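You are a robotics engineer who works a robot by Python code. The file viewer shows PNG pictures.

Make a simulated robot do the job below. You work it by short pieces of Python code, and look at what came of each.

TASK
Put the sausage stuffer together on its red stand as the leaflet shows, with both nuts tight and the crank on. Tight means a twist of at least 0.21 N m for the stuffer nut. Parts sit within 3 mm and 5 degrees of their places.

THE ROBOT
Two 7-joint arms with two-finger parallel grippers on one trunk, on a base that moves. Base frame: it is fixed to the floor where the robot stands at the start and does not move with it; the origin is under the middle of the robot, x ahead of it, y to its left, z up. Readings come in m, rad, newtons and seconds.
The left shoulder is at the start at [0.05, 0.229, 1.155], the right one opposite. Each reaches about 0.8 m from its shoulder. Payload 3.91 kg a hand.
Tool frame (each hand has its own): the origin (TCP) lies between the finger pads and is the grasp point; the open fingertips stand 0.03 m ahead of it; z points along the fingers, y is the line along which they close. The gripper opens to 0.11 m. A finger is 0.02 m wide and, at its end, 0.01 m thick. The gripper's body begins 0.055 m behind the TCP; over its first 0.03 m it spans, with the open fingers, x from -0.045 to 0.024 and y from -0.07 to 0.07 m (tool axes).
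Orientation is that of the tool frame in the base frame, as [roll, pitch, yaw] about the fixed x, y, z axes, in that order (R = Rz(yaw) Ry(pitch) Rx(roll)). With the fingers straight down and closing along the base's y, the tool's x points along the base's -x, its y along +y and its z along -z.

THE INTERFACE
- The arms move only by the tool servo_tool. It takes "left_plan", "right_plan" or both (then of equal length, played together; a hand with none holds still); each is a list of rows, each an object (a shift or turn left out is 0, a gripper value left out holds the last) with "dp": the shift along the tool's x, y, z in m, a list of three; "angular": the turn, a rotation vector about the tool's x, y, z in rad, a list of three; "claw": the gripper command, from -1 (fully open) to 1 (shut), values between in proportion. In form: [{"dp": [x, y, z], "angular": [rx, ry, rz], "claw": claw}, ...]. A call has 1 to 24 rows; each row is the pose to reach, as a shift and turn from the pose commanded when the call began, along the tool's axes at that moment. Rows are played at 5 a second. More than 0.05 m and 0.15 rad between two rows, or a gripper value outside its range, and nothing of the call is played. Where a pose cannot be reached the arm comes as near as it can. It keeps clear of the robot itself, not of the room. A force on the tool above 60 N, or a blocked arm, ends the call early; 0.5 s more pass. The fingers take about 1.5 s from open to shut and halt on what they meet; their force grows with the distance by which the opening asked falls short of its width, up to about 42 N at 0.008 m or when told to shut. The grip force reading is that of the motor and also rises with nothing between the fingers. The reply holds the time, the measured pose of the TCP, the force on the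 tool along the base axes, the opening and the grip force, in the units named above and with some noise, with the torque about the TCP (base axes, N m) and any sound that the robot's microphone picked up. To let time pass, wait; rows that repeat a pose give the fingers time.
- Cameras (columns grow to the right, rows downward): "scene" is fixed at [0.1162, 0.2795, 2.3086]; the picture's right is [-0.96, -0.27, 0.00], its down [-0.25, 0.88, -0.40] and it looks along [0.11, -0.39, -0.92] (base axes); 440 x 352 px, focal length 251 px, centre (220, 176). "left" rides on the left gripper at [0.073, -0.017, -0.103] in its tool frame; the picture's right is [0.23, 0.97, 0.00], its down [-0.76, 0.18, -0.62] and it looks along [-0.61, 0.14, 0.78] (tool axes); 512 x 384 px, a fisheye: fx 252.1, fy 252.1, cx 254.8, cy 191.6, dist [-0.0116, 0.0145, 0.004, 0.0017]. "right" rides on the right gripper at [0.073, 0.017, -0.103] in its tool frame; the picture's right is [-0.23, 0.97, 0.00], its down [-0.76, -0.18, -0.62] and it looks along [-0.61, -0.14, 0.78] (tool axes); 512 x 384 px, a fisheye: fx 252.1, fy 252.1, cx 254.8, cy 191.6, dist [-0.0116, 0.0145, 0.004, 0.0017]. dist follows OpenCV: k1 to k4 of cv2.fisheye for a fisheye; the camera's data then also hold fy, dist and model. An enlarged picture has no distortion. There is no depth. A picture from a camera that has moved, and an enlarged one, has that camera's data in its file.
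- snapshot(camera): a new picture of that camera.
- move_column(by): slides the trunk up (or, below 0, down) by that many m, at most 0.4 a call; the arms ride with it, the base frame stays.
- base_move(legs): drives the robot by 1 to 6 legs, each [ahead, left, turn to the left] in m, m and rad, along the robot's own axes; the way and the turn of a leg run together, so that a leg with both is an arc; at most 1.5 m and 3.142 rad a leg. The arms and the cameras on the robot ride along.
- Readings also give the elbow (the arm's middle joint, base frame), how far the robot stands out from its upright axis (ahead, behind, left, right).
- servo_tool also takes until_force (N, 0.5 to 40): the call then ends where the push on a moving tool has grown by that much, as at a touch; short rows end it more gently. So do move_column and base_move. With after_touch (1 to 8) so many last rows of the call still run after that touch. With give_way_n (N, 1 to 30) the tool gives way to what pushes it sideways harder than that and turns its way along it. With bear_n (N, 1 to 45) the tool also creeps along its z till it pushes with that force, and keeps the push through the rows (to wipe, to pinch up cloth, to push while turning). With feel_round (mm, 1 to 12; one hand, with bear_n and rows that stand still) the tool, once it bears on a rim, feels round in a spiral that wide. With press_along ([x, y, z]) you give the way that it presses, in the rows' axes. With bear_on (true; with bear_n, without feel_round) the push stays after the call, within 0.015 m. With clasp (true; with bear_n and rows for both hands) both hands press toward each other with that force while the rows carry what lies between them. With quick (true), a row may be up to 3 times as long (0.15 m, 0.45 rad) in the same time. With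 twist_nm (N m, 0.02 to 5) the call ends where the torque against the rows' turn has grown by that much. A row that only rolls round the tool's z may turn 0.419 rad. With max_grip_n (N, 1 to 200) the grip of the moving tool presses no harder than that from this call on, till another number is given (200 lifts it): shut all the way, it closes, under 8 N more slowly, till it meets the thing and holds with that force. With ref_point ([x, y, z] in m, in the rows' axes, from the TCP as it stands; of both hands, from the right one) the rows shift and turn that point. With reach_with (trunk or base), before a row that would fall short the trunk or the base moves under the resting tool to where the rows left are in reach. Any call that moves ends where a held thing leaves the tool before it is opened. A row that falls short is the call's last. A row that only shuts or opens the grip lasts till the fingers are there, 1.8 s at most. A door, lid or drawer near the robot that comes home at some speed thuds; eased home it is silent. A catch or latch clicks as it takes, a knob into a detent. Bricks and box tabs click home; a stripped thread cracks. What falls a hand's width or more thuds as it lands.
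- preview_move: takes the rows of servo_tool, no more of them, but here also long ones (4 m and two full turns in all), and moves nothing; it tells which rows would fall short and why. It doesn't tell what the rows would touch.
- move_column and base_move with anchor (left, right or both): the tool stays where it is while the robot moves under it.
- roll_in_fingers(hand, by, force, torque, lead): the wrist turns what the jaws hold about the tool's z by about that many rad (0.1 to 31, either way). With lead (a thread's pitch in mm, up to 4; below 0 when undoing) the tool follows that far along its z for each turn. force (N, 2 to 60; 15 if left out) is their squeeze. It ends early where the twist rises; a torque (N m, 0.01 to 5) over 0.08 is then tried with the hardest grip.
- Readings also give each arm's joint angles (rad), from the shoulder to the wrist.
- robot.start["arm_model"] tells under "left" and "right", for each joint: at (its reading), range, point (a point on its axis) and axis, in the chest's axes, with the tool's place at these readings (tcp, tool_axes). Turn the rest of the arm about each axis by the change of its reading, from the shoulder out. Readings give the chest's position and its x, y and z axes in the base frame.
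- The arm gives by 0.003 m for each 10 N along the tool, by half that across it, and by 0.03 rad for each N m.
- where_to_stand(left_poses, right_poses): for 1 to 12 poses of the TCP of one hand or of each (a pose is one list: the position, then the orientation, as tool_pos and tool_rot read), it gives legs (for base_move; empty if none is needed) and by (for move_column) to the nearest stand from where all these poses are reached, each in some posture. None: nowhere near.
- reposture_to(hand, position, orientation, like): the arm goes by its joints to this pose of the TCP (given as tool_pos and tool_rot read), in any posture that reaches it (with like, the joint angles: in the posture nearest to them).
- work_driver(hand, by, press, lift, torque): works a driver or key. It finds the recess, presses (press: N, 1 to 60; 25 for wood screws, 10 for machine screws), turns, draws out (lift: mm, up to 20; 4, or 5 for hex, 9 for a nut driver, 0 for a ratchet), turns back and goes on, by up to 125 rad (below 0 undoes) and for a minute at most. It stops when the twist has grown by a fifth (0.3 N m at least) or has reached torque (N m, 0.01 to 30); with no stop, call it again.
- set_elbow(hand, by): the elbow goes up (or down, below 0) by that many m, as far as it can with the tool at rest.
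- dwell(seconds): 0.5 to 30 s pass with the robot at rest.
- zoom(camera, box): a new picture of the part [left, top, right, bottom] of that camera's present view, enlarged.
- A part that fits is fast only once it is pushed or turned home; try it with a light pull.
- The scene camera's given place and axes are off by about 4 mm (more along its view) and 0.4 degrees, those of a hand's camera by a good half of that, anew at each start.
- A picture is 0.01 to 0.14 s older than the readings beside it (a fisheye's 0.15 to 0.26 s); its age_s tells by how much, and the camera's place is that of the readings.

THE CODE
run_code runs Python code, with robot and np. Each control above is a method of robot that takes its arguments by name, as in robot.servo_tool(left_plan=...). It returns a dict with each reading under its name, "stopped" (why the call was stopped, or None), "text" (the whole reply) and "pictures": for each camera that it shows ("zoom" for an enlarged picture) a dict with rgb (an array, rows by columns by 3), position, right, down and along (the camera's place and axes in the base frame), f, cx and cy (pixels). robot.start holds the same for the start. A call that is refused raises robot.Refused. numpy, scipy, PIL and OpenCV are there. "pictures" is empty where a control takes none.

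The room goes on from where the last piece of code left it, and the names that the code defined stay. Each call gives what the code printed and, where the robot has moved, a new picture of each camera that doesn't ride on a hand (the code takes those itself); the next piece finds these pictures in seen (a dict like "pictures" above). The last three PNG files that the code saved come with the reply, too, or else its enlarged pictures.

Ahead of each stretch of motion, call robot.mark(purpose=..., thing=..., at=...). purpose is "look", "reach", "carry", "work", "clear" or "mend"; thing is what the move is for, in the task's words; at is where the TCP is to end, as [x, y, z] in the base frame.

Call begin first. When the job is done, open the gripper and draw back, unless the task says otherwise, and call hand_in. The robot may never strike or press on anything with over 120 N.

Request:
begin()

```text
The code runs in /workdir/runs/start0.
time: 0.0
left_tool_pos: [0.2813, 0.0624, 1.1738]
left_tool_rot: [3.14, 0.002, 3.141]
left_wrist_force: [0.0, 0.3, -0.3]
left_ft_torque: [-0.03, 0.03, 0.02]
left_width: 0.11
left_finger_force: 0.1
left_joint angles: [1.784, 0.367, -1.019, 2.039, -1.068, 2.011, -1.299]
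left_elbow: [0.3369, 0.3225, 1.2247]
right_tool_pos: [0.3212, -0.2644, 1.1996]
right_tool_rot: [-3.141, -0.001, 3.141]
right_wrist_force: [-0.1, 0.3, 0.6]
right_ft_torque: [0.01, -0.03, 0.0]
right_width: 0.1101
right_finger_force: 0.0
right_joint angles: [-0.099, 2.299, 0.604, 2.014, -0.731, 1.595, -2.419]
right_elbow: [0.0883, -0.4516, 1.368]
trunk travel left (down, up): [-0.375, 0.128]
robot x, y, heading: [-0.0023, -0.0, 0.001]
stands out: [0.402, 0.295, 0.39, 0.528]
chest position: [0.0005, 0.0003, 1.1546]
chest axes: [[1.0, 0.0, 0.0], [0.0, 1.0, 0.0], [0.0, 0.0, 1.0]]
at 0 s; pictures: scene
```

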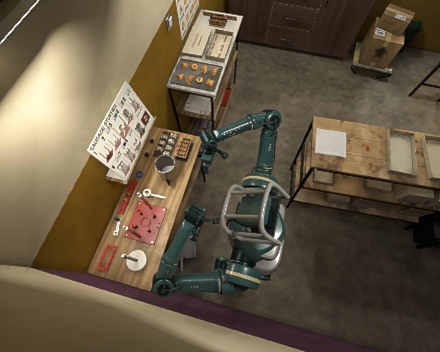

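```python
from PIL import Image
import cv2
print(robot.start.keys())
def save(p,name,scale=1):
    im=Image.fromarray(np.asarray(p['rgb']).astype(np.uint8))
    if scale!=1: im=im.resize((int(im.width*scale),int(im.height*scale)),Image.LANCZOS)
    im.save(name)
z1=robot.zoom(camera='scene',box=[80,80,165,190]); 
z2=robot.zoom(camera='scene',box=[85,180,200,290]);
z3=robot.zoom(camera='scene',box=[115,120,205,210]);
for i,z in enumerate([z1,z2,z3]):
    p=z['pictures']['zoom']; print({k:v for k,v in p.items() if k!='rgb'}, p['rgb'].shape)
    save(p,f'z{i}.png')
print(robot.start['arm_model'])
```

```text
dict_keys(['stopped', 'text', 'time', 'left_tool_pos', 'left_tool_rot', 'left_wrist_force', 'left_ft_torque', 'left_width', 'left_finger_force', 'left_joint angles', 'left_elbow', 'right_tool_pos', 'right_tool_rot', 'right_wrist_force', 'right_ft_torque', 'right_width', 'right_finger_force', 'right_joint angles', 'right_elbow', 'trunk travel left (down, up)', 'robot x, y, heading', 'stands out', 'chest position', 'chest axes', 'pictures', 'arm_model'])
{'position': array([0.1162, 0.2795, 2.3086]), 'right': array([-0.9624, -0.2715,  0.    ]), 'down': array([-0.2486,  0.8814, -0.4017]), 'along': array([ 0.1091, -0.3866, -0.9158]), 'f': 802.0, 'cx': 532.0, 'cy': 307.2, 'age_s': 0.115} (352, 440, 3)
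{'position': array([0.1162, 0.2795, 2.3086]), 'right': array([-0.9624, -0.2715,  0.    ]), 'down': array([-0.2486,  0.8814, -0.4017]), 'along': array([ 0.1091, -0.3866, -0.9158]), 'f': 802.0, 'cx': 468.0, 'cy': -12.8, 'age_s': 0.115} (352, 440, 3)
{'position': array([0.1162, 0.2795, 2.3086]), 'right': array([-0.9624, -0.2715,  0.    ]), 'down': array([-0.2486,  0.8814, -0.4017]), 'along': array([ 0.1091, -0.3866, -0.9158]), 'f': 980.2, 'cx': 454.7, 'cy': 219.0, 'age_s': 0.115} (352, 440, 3)
{'left': {'at': [1.78355, 0.36669, -1.02014, 2.0382, -1.06867, 2.00992, -1.29852], 'range': [[-1.15192, 2.96706], [-0.40143, 2.56563], [-2.56563, 2.56563], [0.03491, 2.51327], [-2.86234, 2.86234], [-2.00713, 2.00713], [-3.00197, 3.00197]], 'point': [[0.05, 0.1646, 0.0], [0.05, 0.229, 0.0], [0.1349, 0.2623, 0.0183], [0.3366, 0.3242, 0.0726], [0.3313, 0.2398, 0.1222], [0.2817, 0.0619, 0.209], [0.2816, 0.0619, 0.154]], 'axis': [[0.0, -1.0, 0.0], [-0.2112, 0.0, 0.9775], [-0.9125, -0.3585, -0.1971], [0.3633, -0.4885, -0.7933], [0.2432, 0.8717, -0.4254], [0.9632, -0.2688, 0.0], [0.0001, 0.0003, 1.0]], 'slides': [False, False, False, False, False, False, False], 'tcp': [0.2816, 0.0619, 0.019], 'tool_axes': [[-1.0, -0.0002, 0.0001], [-0.0002, 1.0, -0.0003], [-0.0001, -0.0003, -1.0]]}, 'right': {'at': [-0.09931, 2.2979, 0.60406, 2.01341, -0.73164, 1.59506, -2.41903], 'range': [[-1.15192, 2.96706], [-0.40143, 2.56563], [-2.56563, 2.56563], [0.03491, 2.51327], [-2.86234, 2.86234], [-2.00713, 2.00713], [-3.00197, 3.00197]], 'point': [[0.05, -0.1646, 0.0], [0.05, -0.229, 0.0], [0.0561, -0.2985, 0.0615], [0.0877, -0.4531, 0.2118], [0.1682, -0.3999, 0.2291], [0.3212, -0.265, 0.2341], [0.3212, -0.265, 0.1791]], 'axis': [[0.0, -1.0, 0.0], [-0.9951, 0.0, 0.0992], [0.0659, -0.7471, 0.6614], [-0.5043, 0.547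, 0.6682], [0.7498, 0.6612, 0.0246], [-0.6614, 0.7501, 0.0004], [0.0001, 0.0005, -1.0]], 'slides': [False, False, False, False, False, False, False], 'tcp': [0.3212, -0.2649, 0.0441], 'tool_axes': [[-1.0, -0.0001, -0.0001], [-0.0001, 1.0, 0.0005], [0.0001, 0.0005, -1.0]]}}
at 0 s; pictures: z0.png, z1.png, z2.png
```

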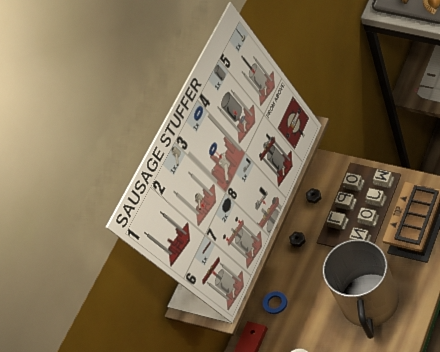

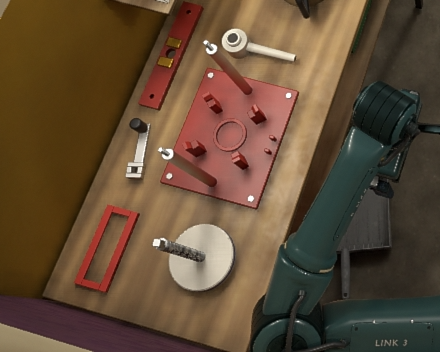

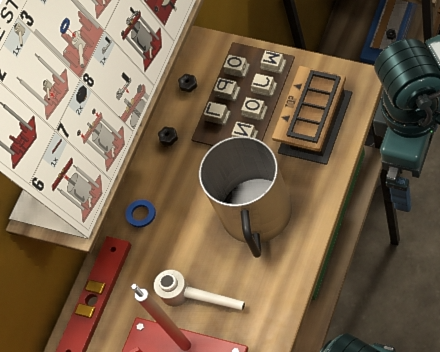

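```python
from scipy.spatial.transform import Rotation as Rot
def ray(p,u,v):
    if p.get('model') or p.get('dist') is not None:
        K=np.array([[p['f'],0,p['cx']],[0,p.get('fy',p['f']),p['cy']],[0,0,1.]])
        xy=cv2.fisheye.undistortPoints(np.array([[[u,v]]],float),K,np.array(p['dist'],float))[0,0]
        x,y=xy
    else:
        x=(u-p['cx'])/p['f']; y=(v-p['cy'])/p['f']
    d=np.array(p['right'])*x+np.array(p['down'])*y+np.array(p['along'])
    return d/np.linalg.norm(d)
def hit(p,u,v,z):
    d=ray(p,u,v); o=np.array(p['position']); return o+d*(z-o[2])/d[2]
def proj(p,P):
    P=np.atleast_2d(np.array(P,float))-np.array(p['position'])
    X=P@np.array(p['right']);Y=P@np.array(p['down']);Z=P@np.array(p['along'])
    if p.get('dist') is not None:
        r=np.hypot(X,Y); th=np.arctan2(r,Z); k=p['dist']
        td=th*(1+k[0]*th**2+k[1]*th**4+k[2]*th**6+k[3]*th**8)
        s=td/np.maximum(r,1e-12)
        return np.stack([p['f']*X*s+p['cx'],p.get('fy',p['f'])*Y*s+p['cy']],1)
    return np.stack([p['f']*X/Z+p['cx'],p['f']*Y/Z+p['cy']],1)
L=robot.snapshot(camera='left')['pictures']['left']; R_=robot.snapshot(camera='right')['pictures']['right']
print({k:v for k,v in L.items() if k!='rgb'})
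save(L,'l.png',2); save(R_,'r.png',2)
# mosaic
def mosaic(cam,x0,y0,x1,y1,S=6,w=70,h=56,n=1):
    out=np.zeros(((y1-y0)*S,(x1-x0)*S,3)); cnt=np.zeros(out.shape[:2]+(1,))
    base=robot.start['pictures']['scene'] if cam=='scene' else None
    for yy in range(y0,y1,h-6):
        for xx in range(x0,x1,w-6):
          for k in range(n):
            xa=min(xx,440-w); ya=min(yy,352-h)
            p=robot.zoom(camera=cam,box=[xa,ya,xa+w,ya+h])['pictures']['zoom']
            U,V=np.meshgrid((np.arange(out.shape[1])+.5)/S+x0,(np.arange(out.shape[0])+.5)/S+y0)
            mx=((U-220)/251*p['f']+p['cx']-.5).astype(np.float32); my=((V-176)/251*p['f']+p['cy']-.5).astype(np.float32)
            m=((mx>1)&(mx<438)&(my>1)&(my<350))[...,None]
            out+=m*cv2.remap(p['rgb'].astype(np.float32),mx,my,cv2.INTER_CUBIC); cnt+=m
    return np.clip(out/np.maximum(cnt,1),0,255).astype(np.uint8)
print({k:v for k,v in robot.start['pictures']['scene'].items() if k!='rgb'})
M=mosaic('scene',80,78,160,186,S=8,n=2)
Image.fromarray(M).save('m.png')
```

```text
{'position': array([0.2091, 0.0457, 1.2775]), 'right': array([-2.271e-01,  9.739e-01,  3.000e-04]), 'down': array([0.762 , 0.1775, 0.6228]), 'along': array([ 0.6064,  0.1416, -0.7825]), 'f': 252.1, 'cx': 254.8, 'cy': 191.6, 'fy': 252.1, 'dist': array([-0.0116,  0.0145,  0.004 ,  0.0017]), 'model': 'fisheye', 'age_s': 0.178}
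{'position': array([0.1162, 0.2795, 2.3086]), 'right': array([-0.9624, -0.2715,  0.    ]), 'down': array([-0.2486,  0.8814, -0.4017]), 'along': array([ 0.1091, -0.3866, -0.9158]), 'f': 250.6, 'cx': 220.0, 'cy': 176.0, 'age_s': 0.115}
at 0 s; pictures: l.png, r.png, m.png
```

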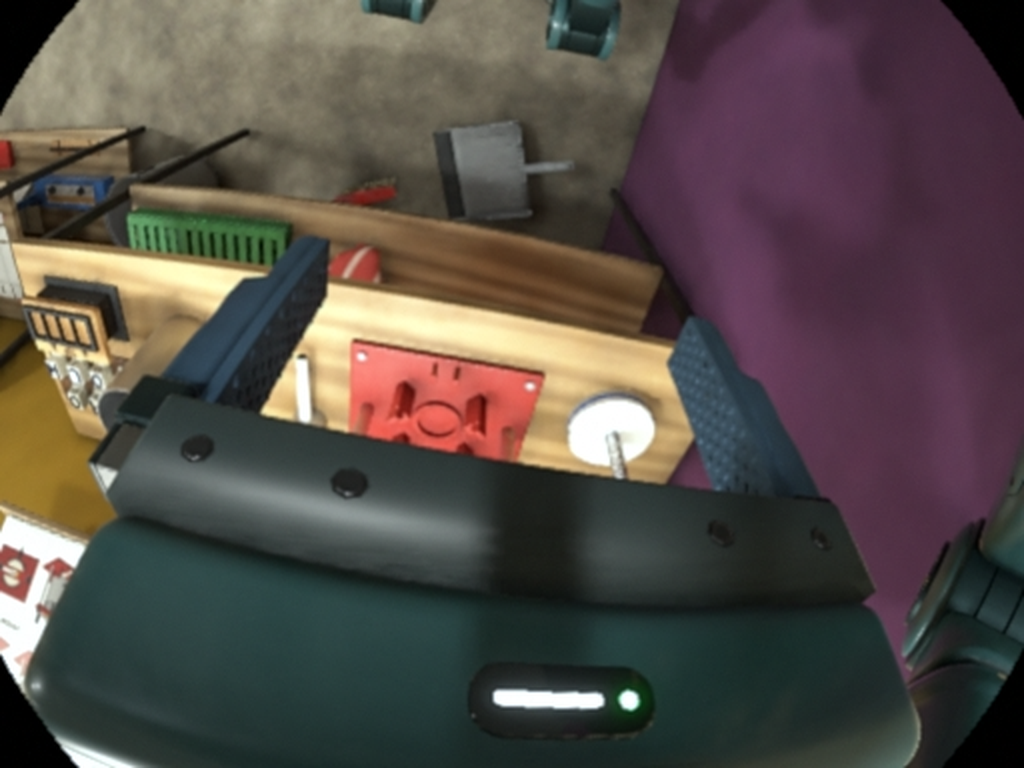

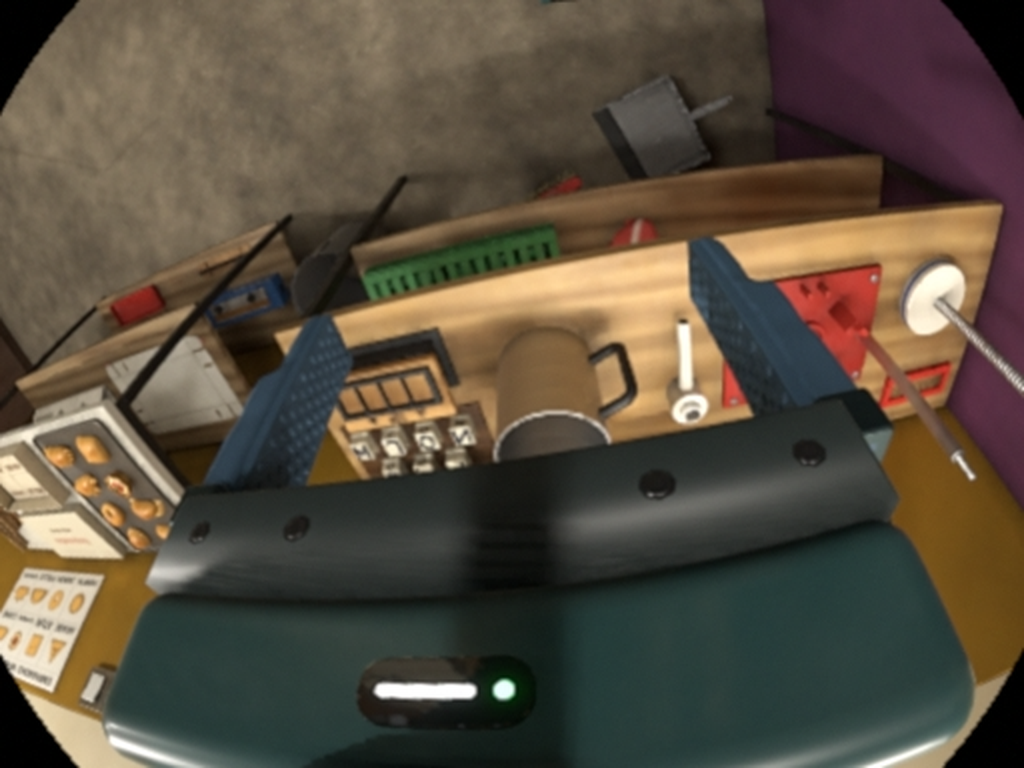

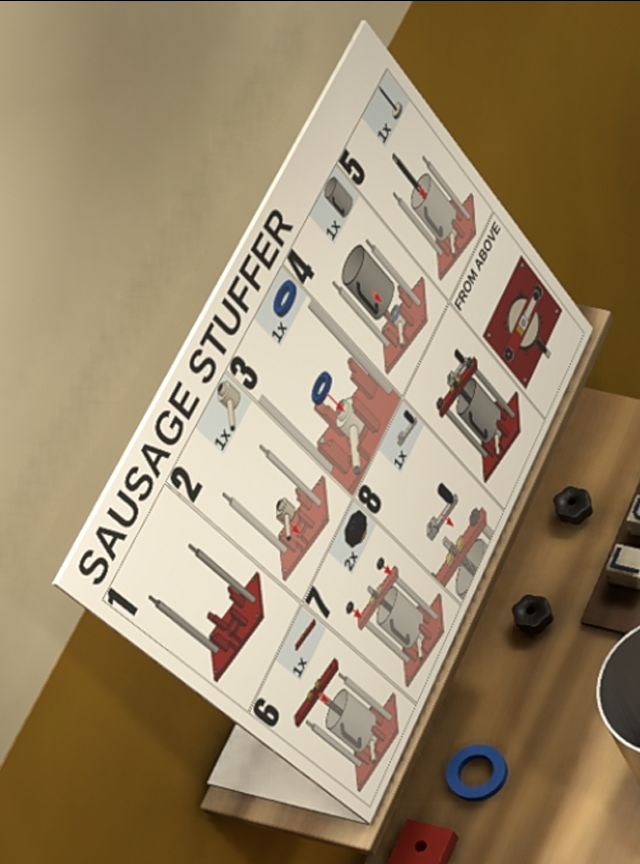

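```python
SC=robot.start['pictures']['scene']
def mosaic(x0,y0,x1,y1,S=6,w=50,h=40,n=1):
    out=np.zeros(((y1-y0)*S,(x1-x0)*S,3)); cnt=np.zeros(out.shape[:2]+(1,))
    U,V=np.meshgrid((np.arange(out.shape[1])+.5)/S+x0,(np.arange(out.shape[0])+.5)/S+y0)
    for yy in range(y0,y1-5,h-6):
        for xx in range(x0,x1-5,w-6):
          for k in range(n):
            xa=min(xx,440-w); ya=min(yy,352-h)
            p=robot.zoom(camera='scene',box=[xa,ya,xa+w,ya+h])['pictures']['zoom']
            mx=((U-220)/250.6*p['f']+p['cx']-.5).astype(np.float32); my=((V-176)/250.6*p['f']+p['cy']-.5).astype(np.float32)
            m=((mx>1)&(mx<438)&(my>1)&(my<350))[...,None]
            out+=m*cv2.remap(p['rgb'].astype(np.float32),mx,my,cv2.INTER_CUBIC); cnt+=m
    rgb=np.clip(out/np.maximum(cnt,1),0,255).astype(np.uint8)
    return dict(rgb=rgb,position=SC['position'],right=SC['right'],down=SC['down'],along=SC['along'],f=250.6*S,cx=(220-x0)*S-.5,cy=(176-y0)*S-.5)
ML=mosaic(80,78,160,186,S=12,n=2)
src=np.float32([[54,582],[364,20],[593,327],[371,822]])*1.5
W,H=1800,1150
Hm=cv2.getPerspectiveTransform(src,np.float32([[0,0],[W,0],[W,H],[0,H]]))
im=cv2.warpPerspective(ML['rgb'],Hm,(W,H),flags=cv2.INTER_CUBIC)
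Image.fromarray(im).save('m.png')
```

```text
at 0 s; pictures: m.png
```

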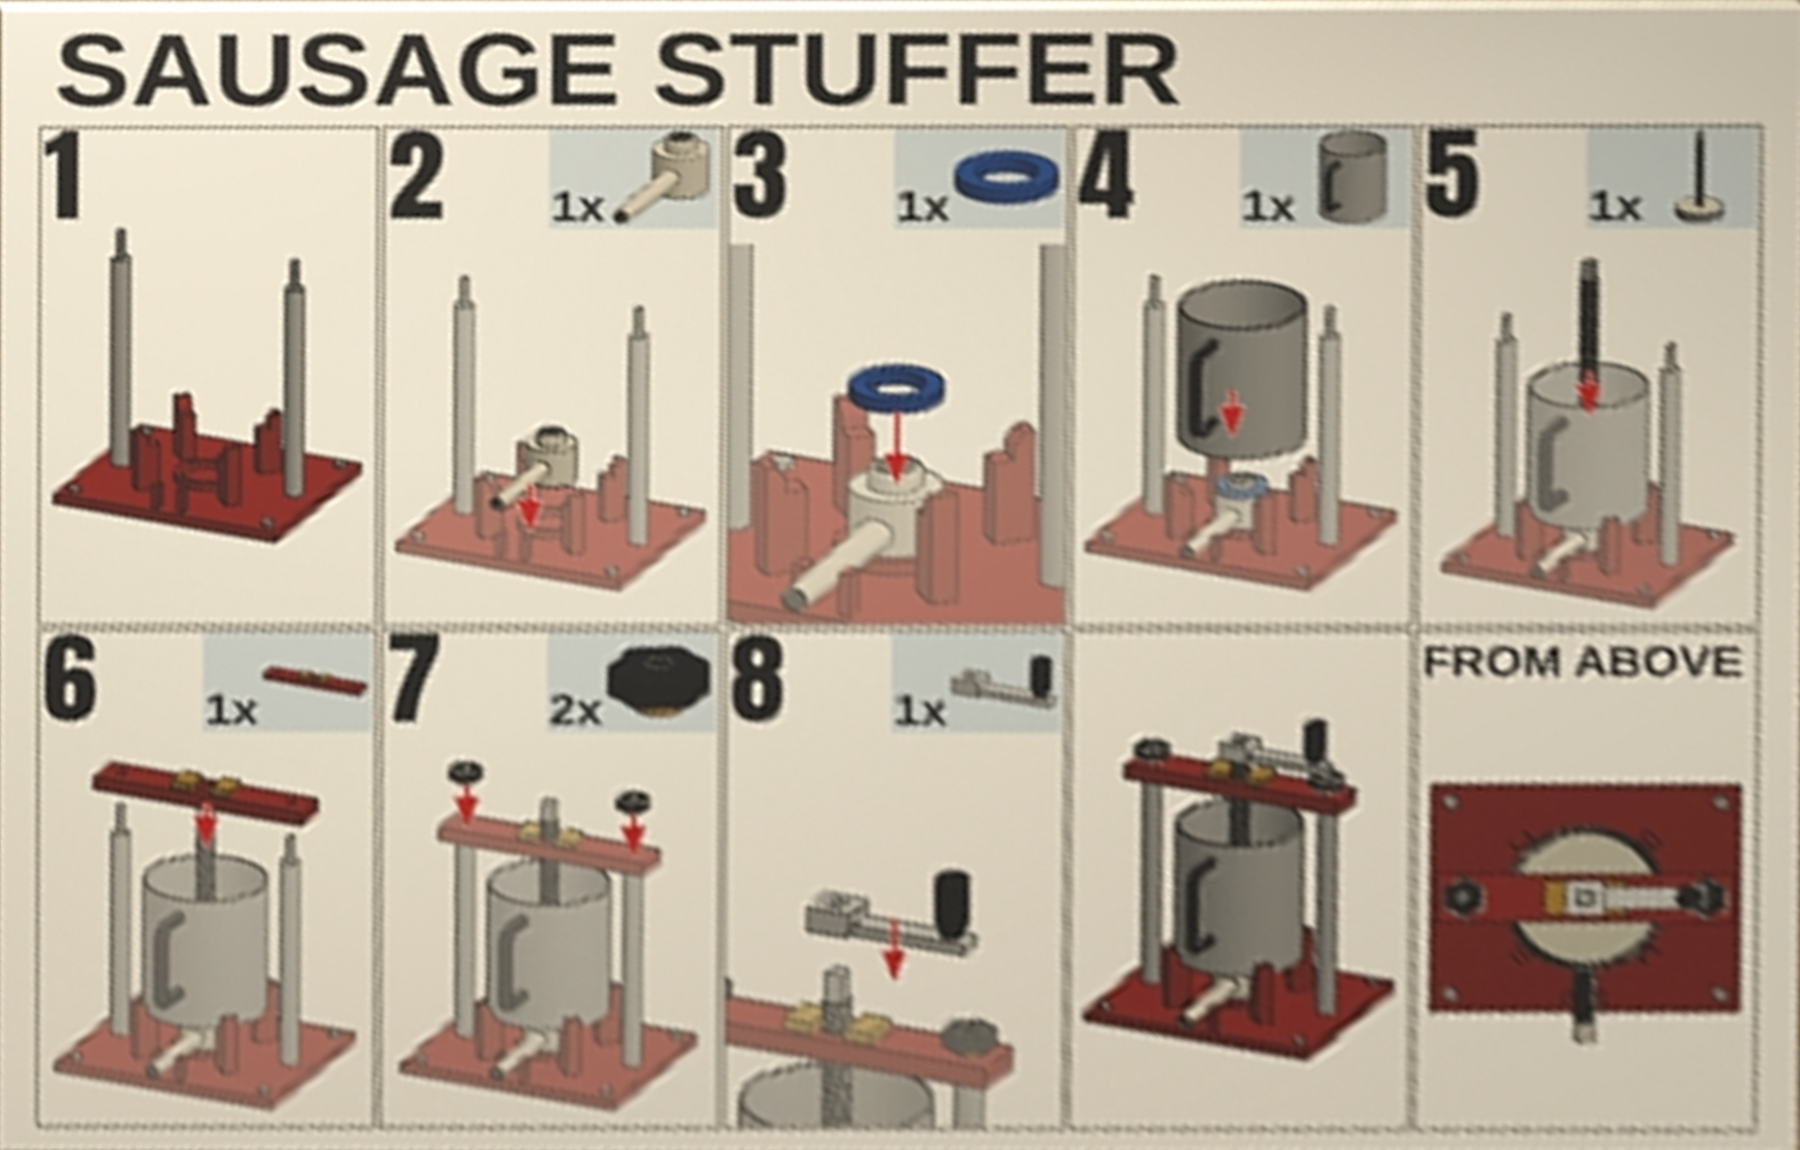

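```python
MA=mosaic(85,200,175,295,S=14,n=2); save(MA,'a.png')
MB=mosaic(115,125,200,215,S=14,n=2); save(MB,'b.png')
```

```text
at 0 s; pictures: a.png, b.png
```

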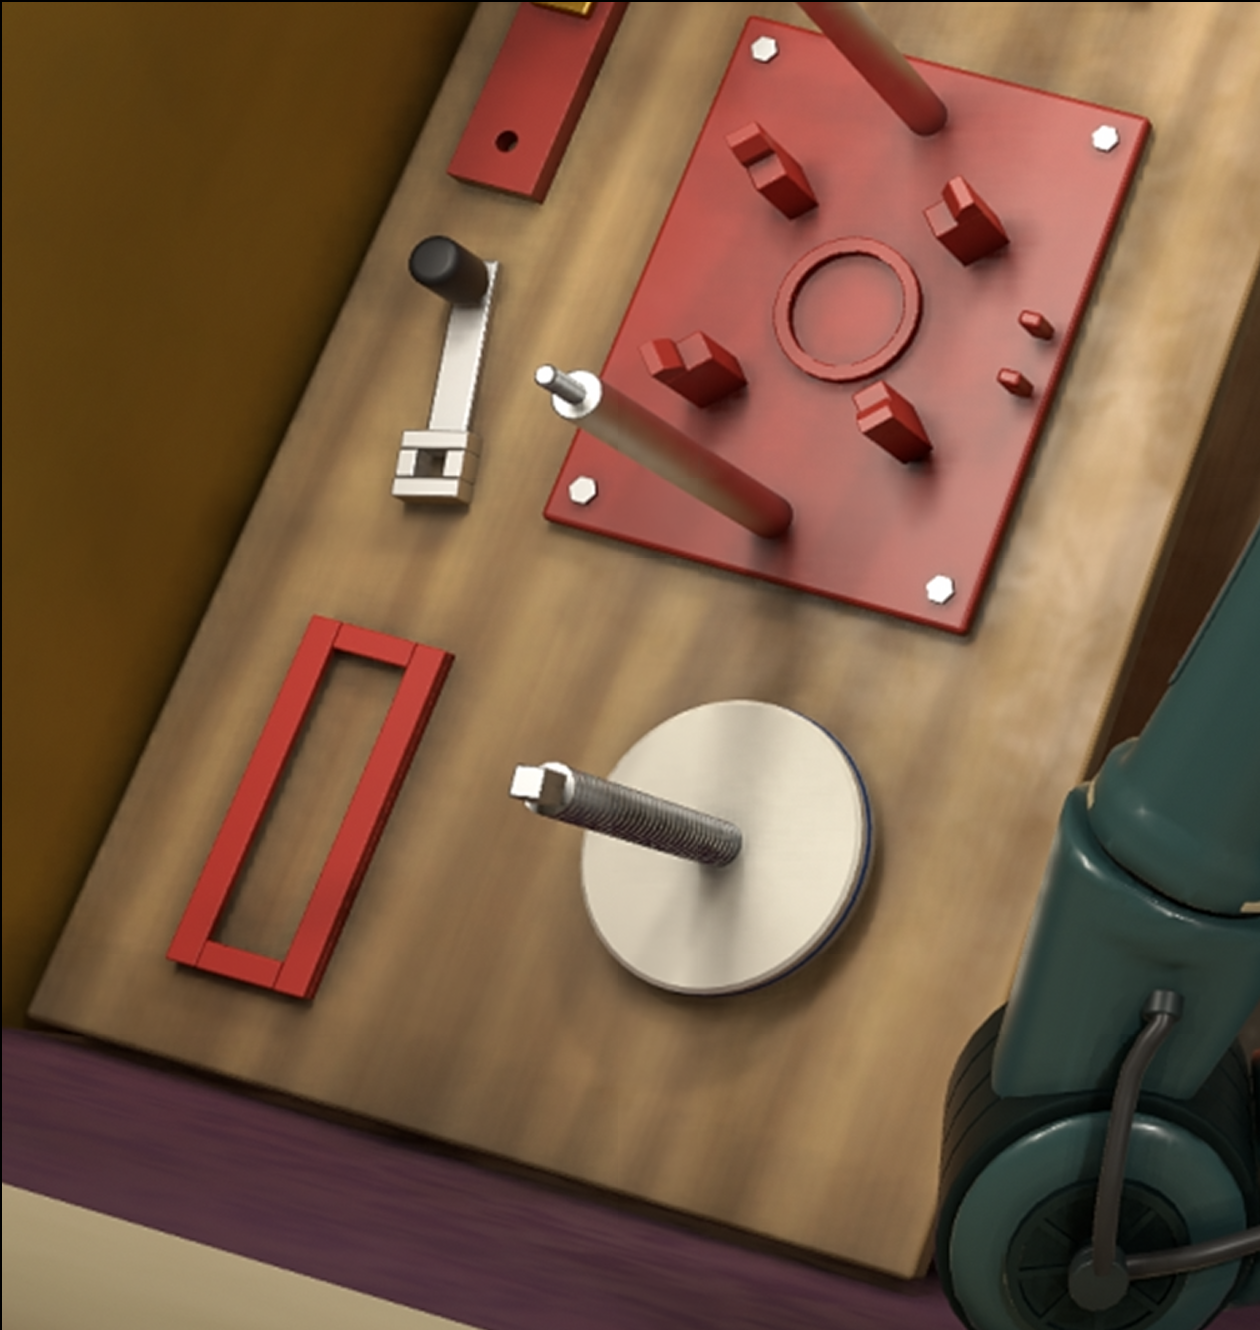

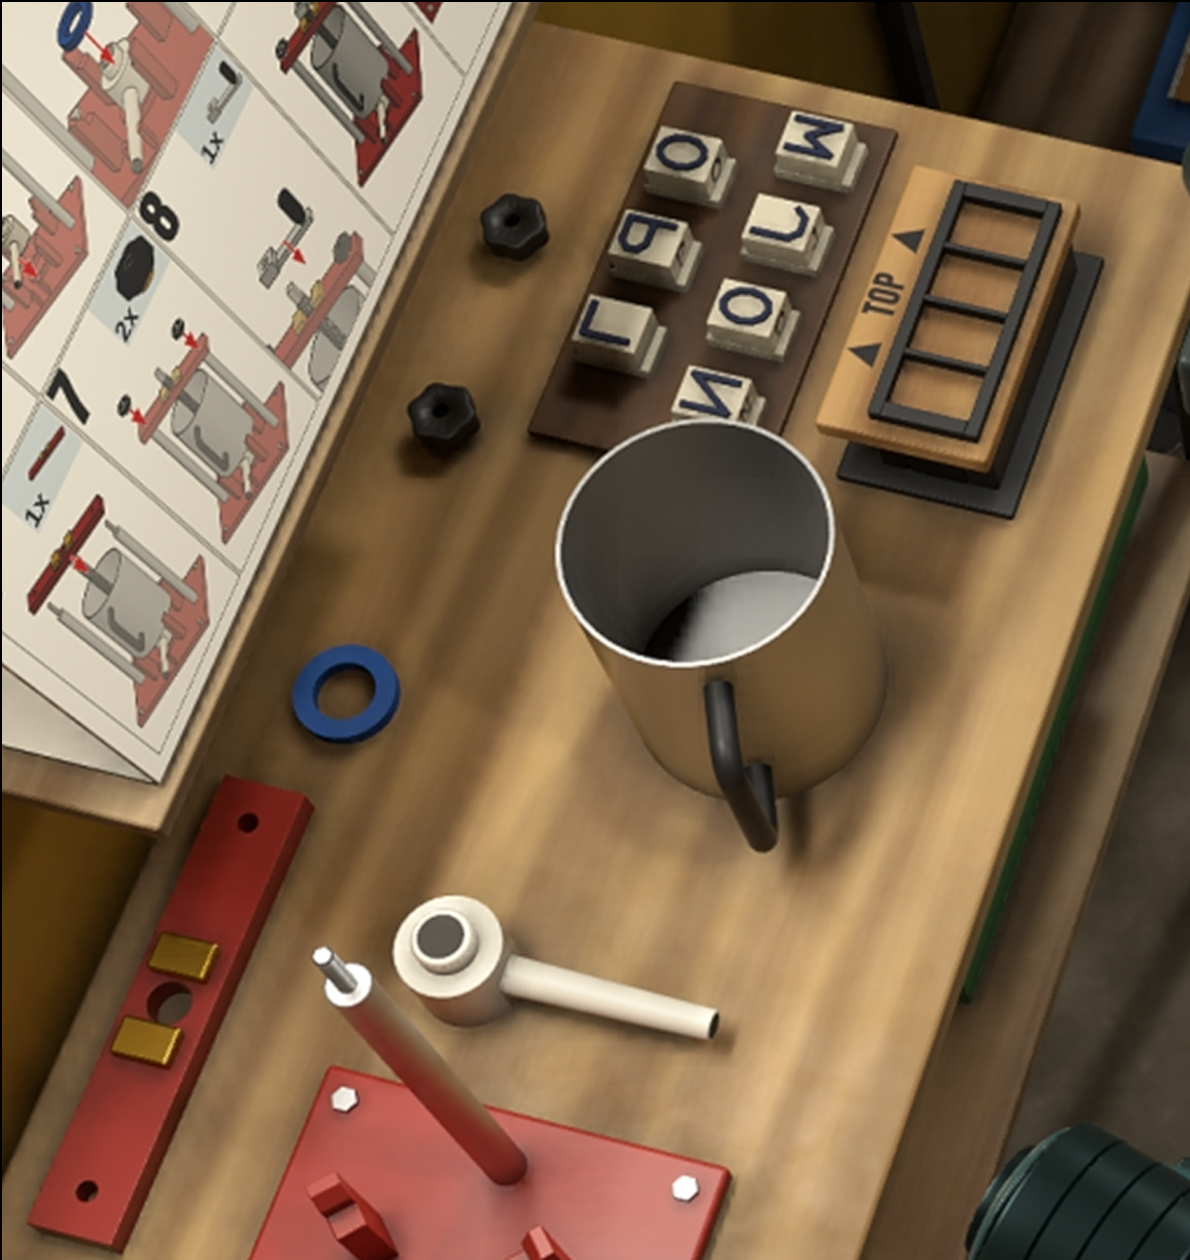

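```python
def zm(cam,box,n=1):
    ps=[robot.zoom(camera=cam,box=box)['pictures']['zoom'] for _ in range(n)]
    p=dict(ps[0]); p['rgb']=np.mean([q['rgb'] for q in ps],0).astype(np.uint8); return p
ZL1=zm('left',[165,155,285,245],3); ZL2=zm('left',[260,170,360,245],3); ZR1=zm('right',[380,110,512,250],3); ZR2=zm('right',[235,140,375,245],3)
for p in (ZL1,ZL2,ZR1,ZR2): print({k:v for k,v in p.items() if k!='rgb'},p['rgb'].shape)
Image.fromarray(np.vstack([ZL1['rgb'],ZL2['rgb']])).resize((1024,1536),Image.LANCZOS).save('a.png')
Image.fromarray(np.vstack([ZR1['rgb'],ZR2['rgb']])).resize((1024,1536),Image.LANCZOS).save('b.png')
```

```text
{'position': array([0.2091, 0.0457, 1.2775]), 'right': array([-2.271e-01,  9.739e-01,  3.000e-04]), 'down': array([0.762 , 0.1775, 0.6228]), 'along': array([ 0.6064,  0.1416, -0.7825]), 'f': 1022.2, 'cx': 387.1, 'cy': 219.0, 'age_s': 0.178} (512, 512, 3)
{'position': array([0.2091, 0.0457, 1.2775]), 'right': array([-2.271e-01,  9.739e-01,  3.000e-04]), 'down': array([0.762 , 0.1775, 0.6228]), 'along': array([ 0.6064,  0.1416, -0.7825]), 'f': 1188.1, 'cx': -24.5, 'cy': 173.9, 'age_s': 0.178} (512, 512, 3)
{'position': array([ 0.2484, -0.2474,  1.3023]), 'right': array([2.267e-01, 9.740e-01, 5.000e-04]), 'down': array([ 0.7618, -0.1776,  0.623 ]), 'along': array([ 0.6068, -0.1408, -0.7823]), 'f': 448.1, 'cx': -243.6, 'cy': 292.2, 'age_s': 0.193} (512, 512, 3)
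{'position': array([ 0.2484, -0.2474,  1.3023]), 'right': array([2.267e-01, 9.740e-01, 5.000e-04]), 'down': array([ 0.7618, -0.1776,  0.623 ]), 'along': array([ 0.6068, -0.1408, -0.7823]), 'f': 844.1, 'cx': 67.5, 'cy': 252.3, 'age_s': 0.193} (512, 512, 3)
at 0 s; pictures: a.png, b.png
```

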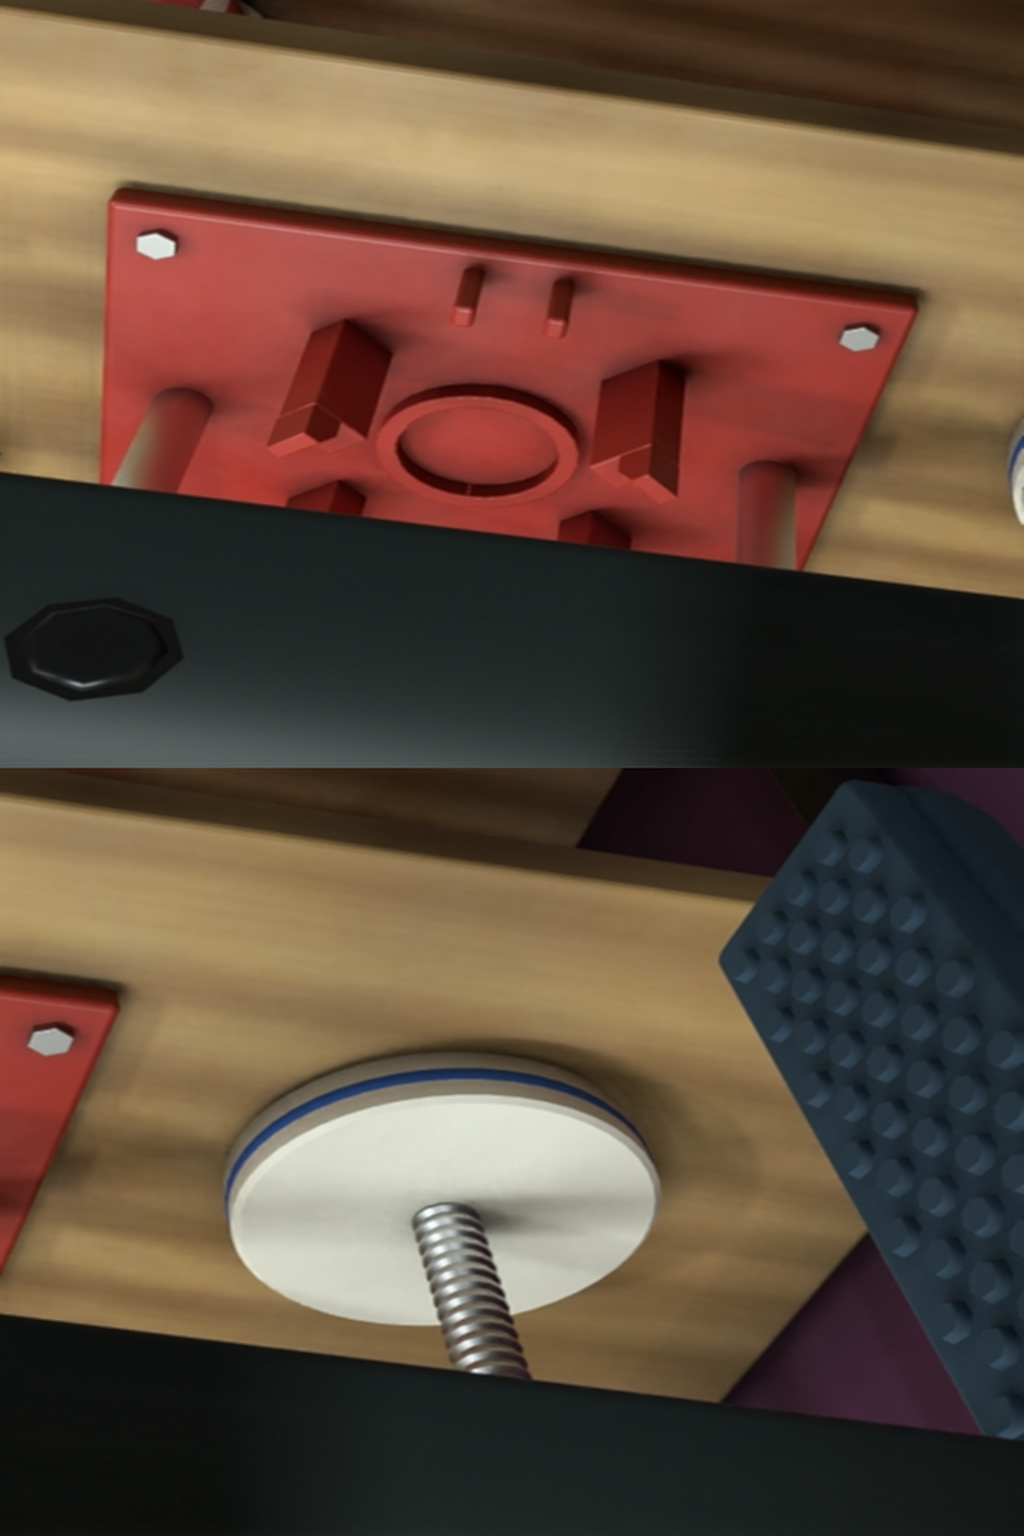

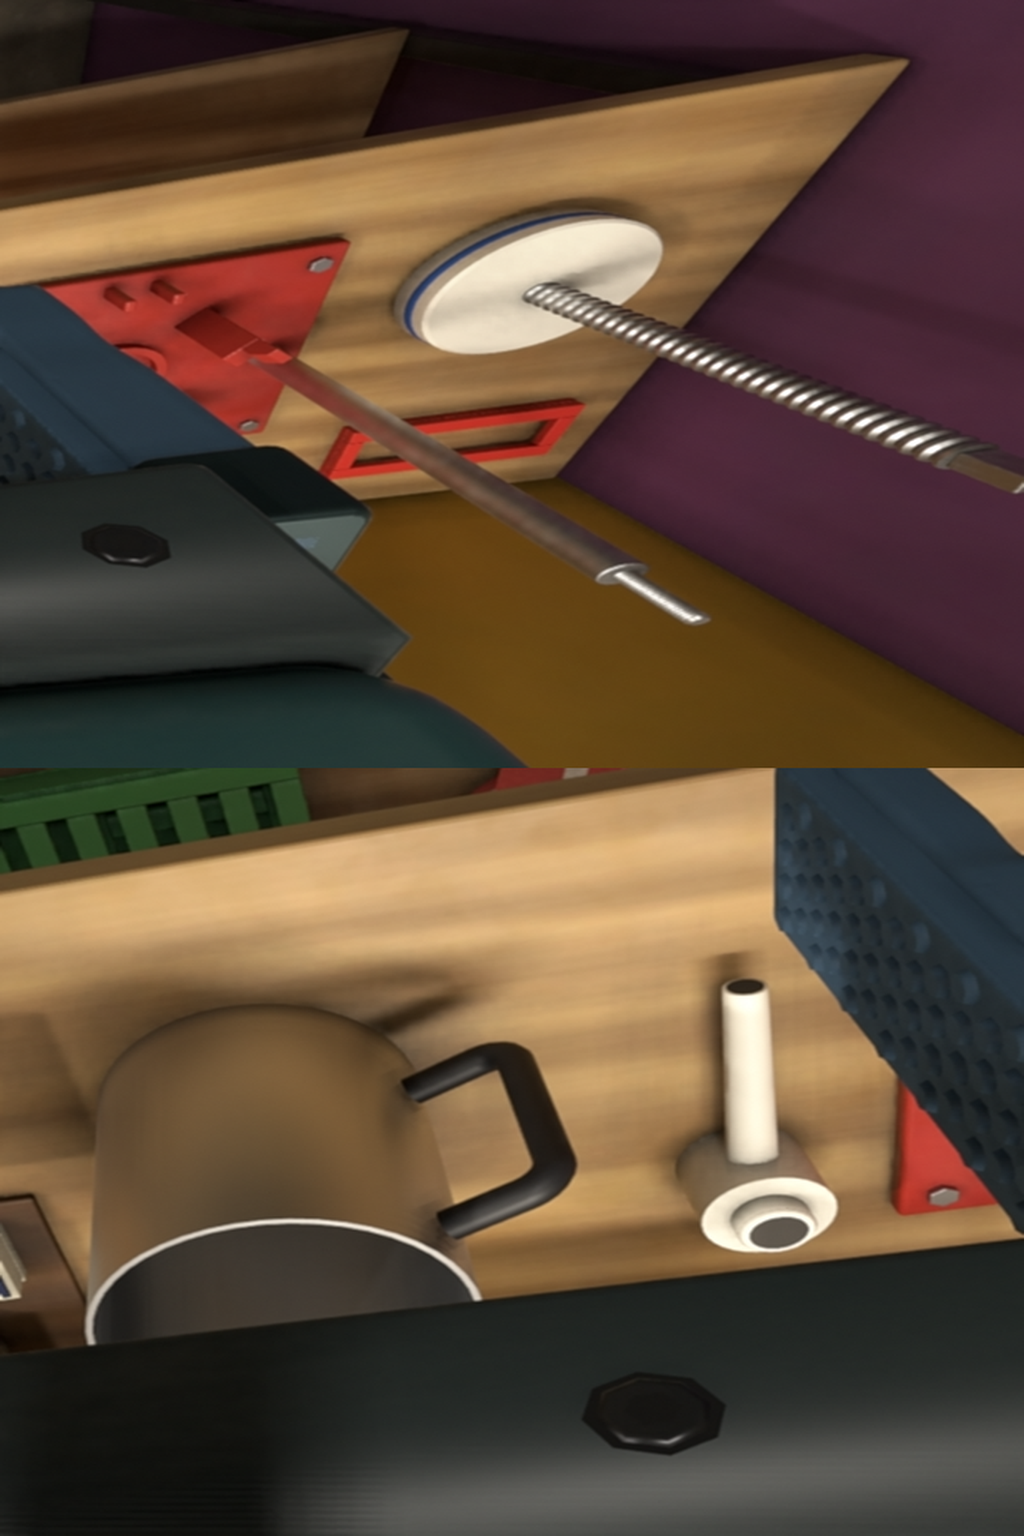

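```python
np.set_printoptions(precision=4,suppress=True,linewidth=160)
def tri(obs):
    A=np.zeros((3,3));b=np.zeros(3)
    for p,u,v in obs:
        d=ray(p,u,v);M=np.eye(3)-np.outer(d,d);A+=M;b+=M@p['position']
    X=np.linalg.solve(A,b)
    res=[np.linalg.norm(np.cross(X-p['position'],ray(p,u,v)))*1000 for p,u,v in obs]
    return X,np.round(res,1)
def a(p,x,y): return (p,x/2-.25,(y%768)/1.5-.17)
F={'FL':[(MA,939,589),a(ZL1,859,338),a(ZL2,50,1041),a(ZR1,320,264)],
'FR':[(MA,1104,138),a(ZL1,156,245)],
'BR':[(MA,763,49),a(ZR2,943,1196)],
'BL':[(MA,582,490),a(ZR1,249,425)],
'Lstud':[(MA,546,376),a(ZR1,700,621)],
'Lsh':[(MA,576,394),a(ZR1,620,574)],
'noztop':[(MB,439,936),a(ZR2,779,1233)],
'nozsh':[(MB,448,946),a(ZR2,768,1214)],
'noztip':[(MB,713,1023),a(ZR2,745,987)],
'ring':[(MA,846,308),a(ZL1,477,450)],
'pistonbase':[(MA,718,845),a(ZL2,446,1217),a(ZR1,541,292)],
'spindle_sh':[(MA,549,788),a(ZR1,950,452)],
'plateFL':[(MA,964,631),a(ZL1,916,306),a(ZR1,349,244)],
'tablecorner':[(MA,916,1273),a(ZR1,909,61)],
'tablecornerB':[(MA,29,1014),a(ZR1,556,477)],
'pegL':[(MA,1006,377),a(ZL1,554,332),a(ZR1,175,298)],
'pegR':[(MA,1028,319),a(ZL1,462,320),a(ZR1,128,305)],
'handleTop':[(MB,718,686),a(ZR2,446,1224)],
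'handleBot':[(MB,760,768),a(ZR2,410,1091)],
}
T={}
for k,o in F.items():
    X,r=tri(o);T[k]=X;print(k,X,r)
```

```text
FL [0.5649 0.1568 0.8146] [6.1 2.9 3.  0.3]
FR [ 0.5629 -0.0414  0.8205] [3.9 3.9]
BR [ 0.7292 -0.0391  0.8097] [3.3 3.3]
BL [0.7255 0.1626 0.8112] [3.1 3.1]
Lstud [0.6454 0.1497 1.081 ] [3.8 3.8]
Lsh [0.6461 0.1495 1.0484] [3.6 3.6]
noztop [ 0.7016 -0.112   0.8493] [3.1 3.1]
nozsh [ 0.7012 -0.1121  0.836 ] [3. 3.]
noztip [ 0.5806 -0.1147  0.8163] [2.4 2.4]
ring [0.6438 0.0585 0.8197] [4.5 4.5]
pistonbase [0.609  0.2772 0.8269] [5.2 4.  1.9]
spindle_sh [0.6102 0.2778 1.017 ] [3. 3.]
plateFL [0.5504 0.1708 0.8099] [5.5 3.4 3.3]
tablecorner [0.4797 0.4064 0.8007] [4.2 4.2]
tablecornerB [0.8584 0.4138 0.8002] [4.2 4.2]
pegL [0.5641 0.0697 0.8341] [5.1 4.5 1.1]
pegR [0.5638 0.0442 0.8349] [5.1 4.4 1.1]
handleTop [ 0.5991 -0.2315  0.9242] [2.6 2.6]
handleBot [ 0.5973 -0.2308  0.8358] [2.9 2.9]
at 0 s; pictures: none, as the robot has not moved
```

```python
MC=mosaic(150,105,300,305,S=6,w=70,h=56); save(MC,'a.png')
MD=mosaic(180,115,240,180,S=14); save(MD,'b.png')
ME=mosaic(165,195,235,270,S=14); save(ME,'c.png')
for n,(u,v) in dict(d1=(435,130),d2=(520,122),d3=(530,215),d4=(445,218),d5=(572,166),red=(395,185),red2=(340,200),leg=(613,190),wheel1=(395,20),wheel2=(585,55),wallfl=(680,0),wallfl2=(605,245)).items():
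    print(n,hit(L,u/2,v/2,0.0))
```

```text
d1 [ 0.4589 -0.0859  0.    ]
d2 [0.3952 0.1156 0.    ]
d3 [0.6342 0.2005 0.    ]
d4 [ 0.6914 -0.0178  0.    ]
d5 [0.4755 0.2711 0.    ]
red [ 0.6235 -0.1643  0.    ]
red2 [ 0.6894 -0.3103  0.    ]
leg [0.5096 0.3935 0.    ]
wheel1 [ 0.1954 -0.2344  0.    ]
wheel2 [0.1877 0.2251 0.    ]
wallfl [-0.0253  0.4069  0.    ]
wallfl2 [0.6676 0.4218 0.    ]
at 0 s; pictures: a.png, b.png, c.png
```

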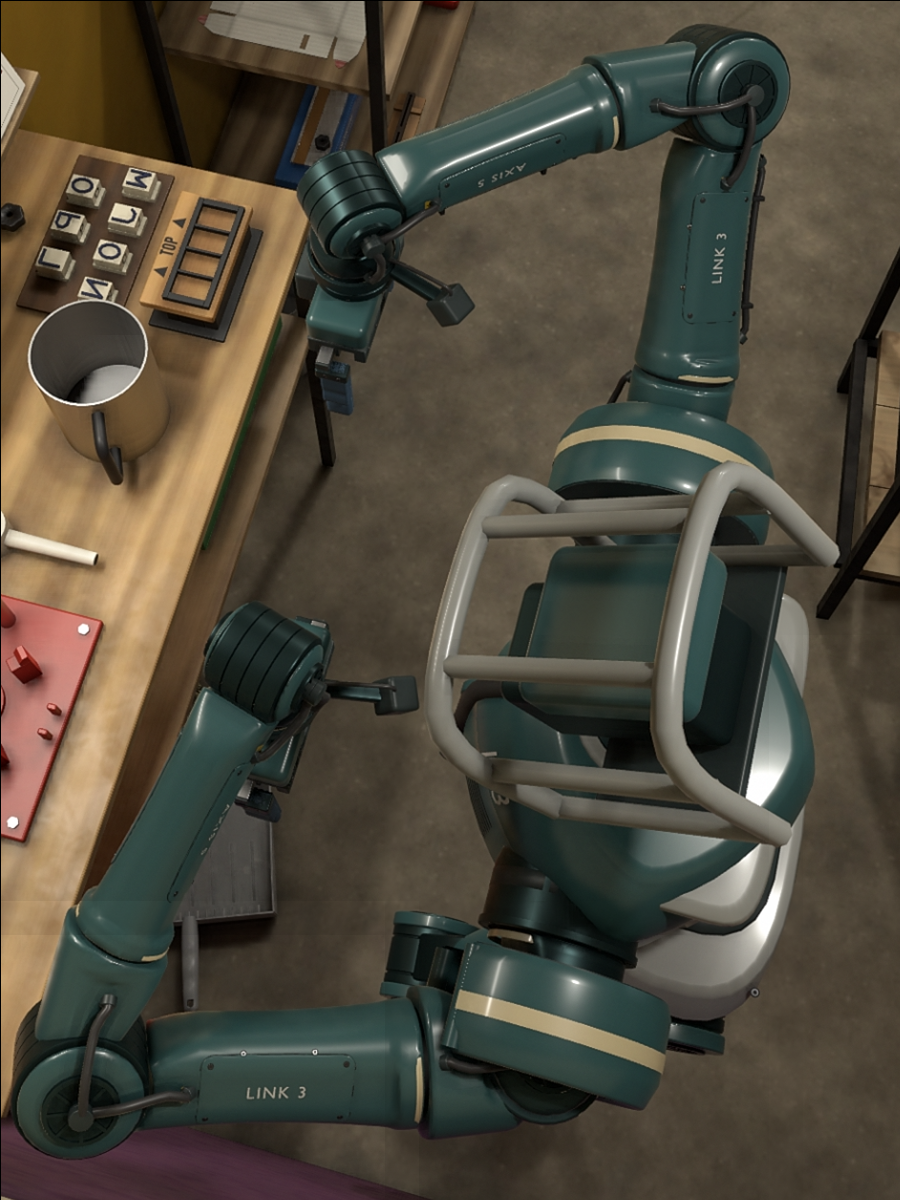

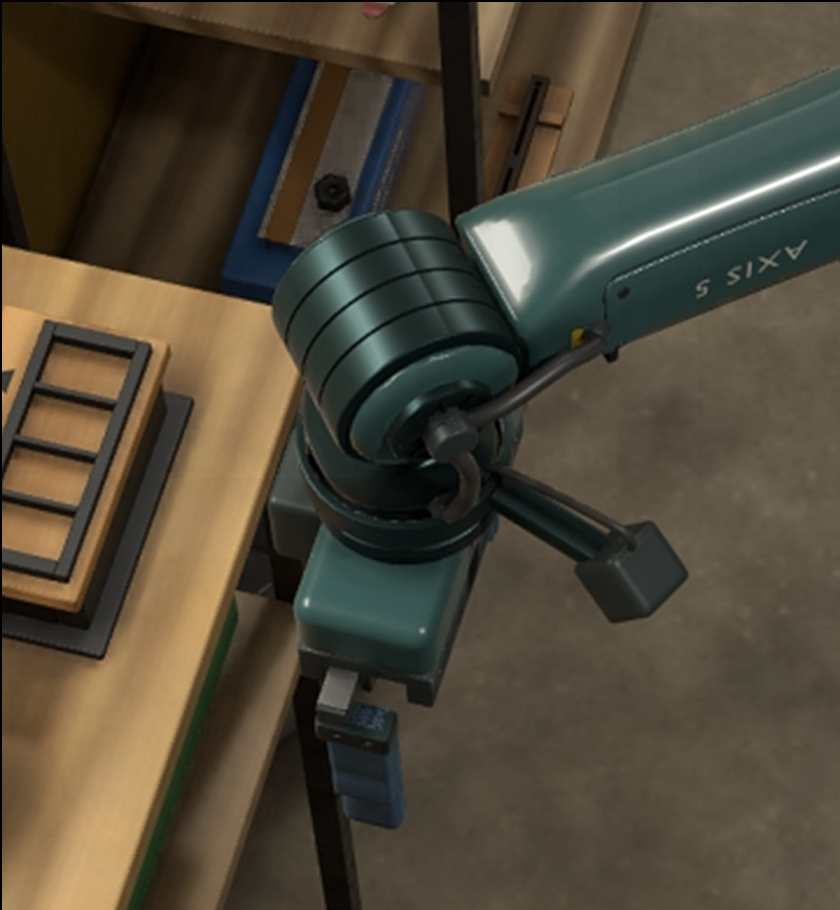

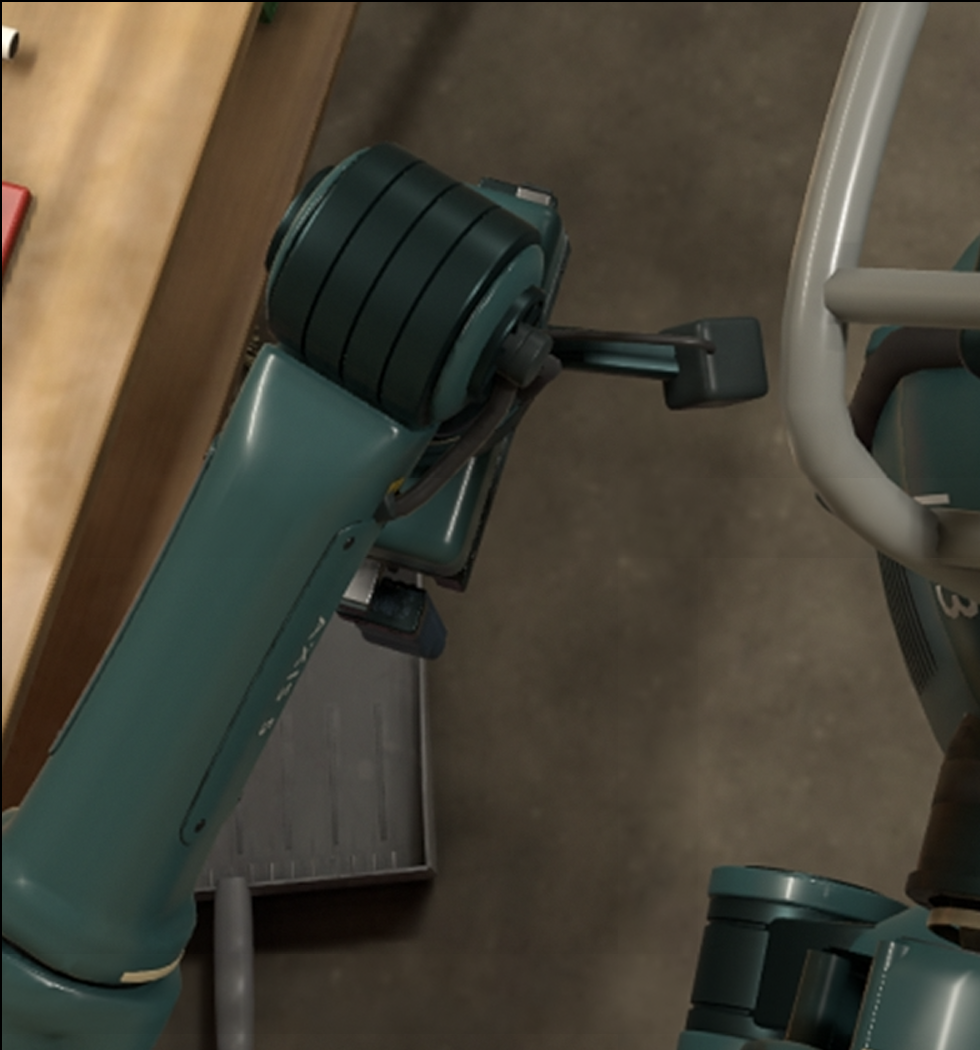

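```python
ZL3=zm('left',[150,0,330,135],2); print({k:v for k,v in ZL3.items() if k!='rgb'},ZL3['rgb'].shape); save(ZL3,'a.png',2)
ZR3=zm('right',[230,0,400,130],2); save(ZR3,'b.png',2)
ZL4=zm('left',[0,100,120,350],2); save(ZL4,'c.png',2)
```

```text
{'position': array([0.2091, 0.0457, 1.2775]), 'right': array([-0.2271,  0.9739,  0.0003]), 'down': array([0.762 , 0.1775, 0.6228]), 'along': array([ 0.6064,  0.1416, -0.7825]), 'f': 538.3, 'cx': 302.7, 'cy': 594.3, 'age_s': 0.178} (512, 512, 3)
at 0 s; pictures: a.png, b.png, c.png
```

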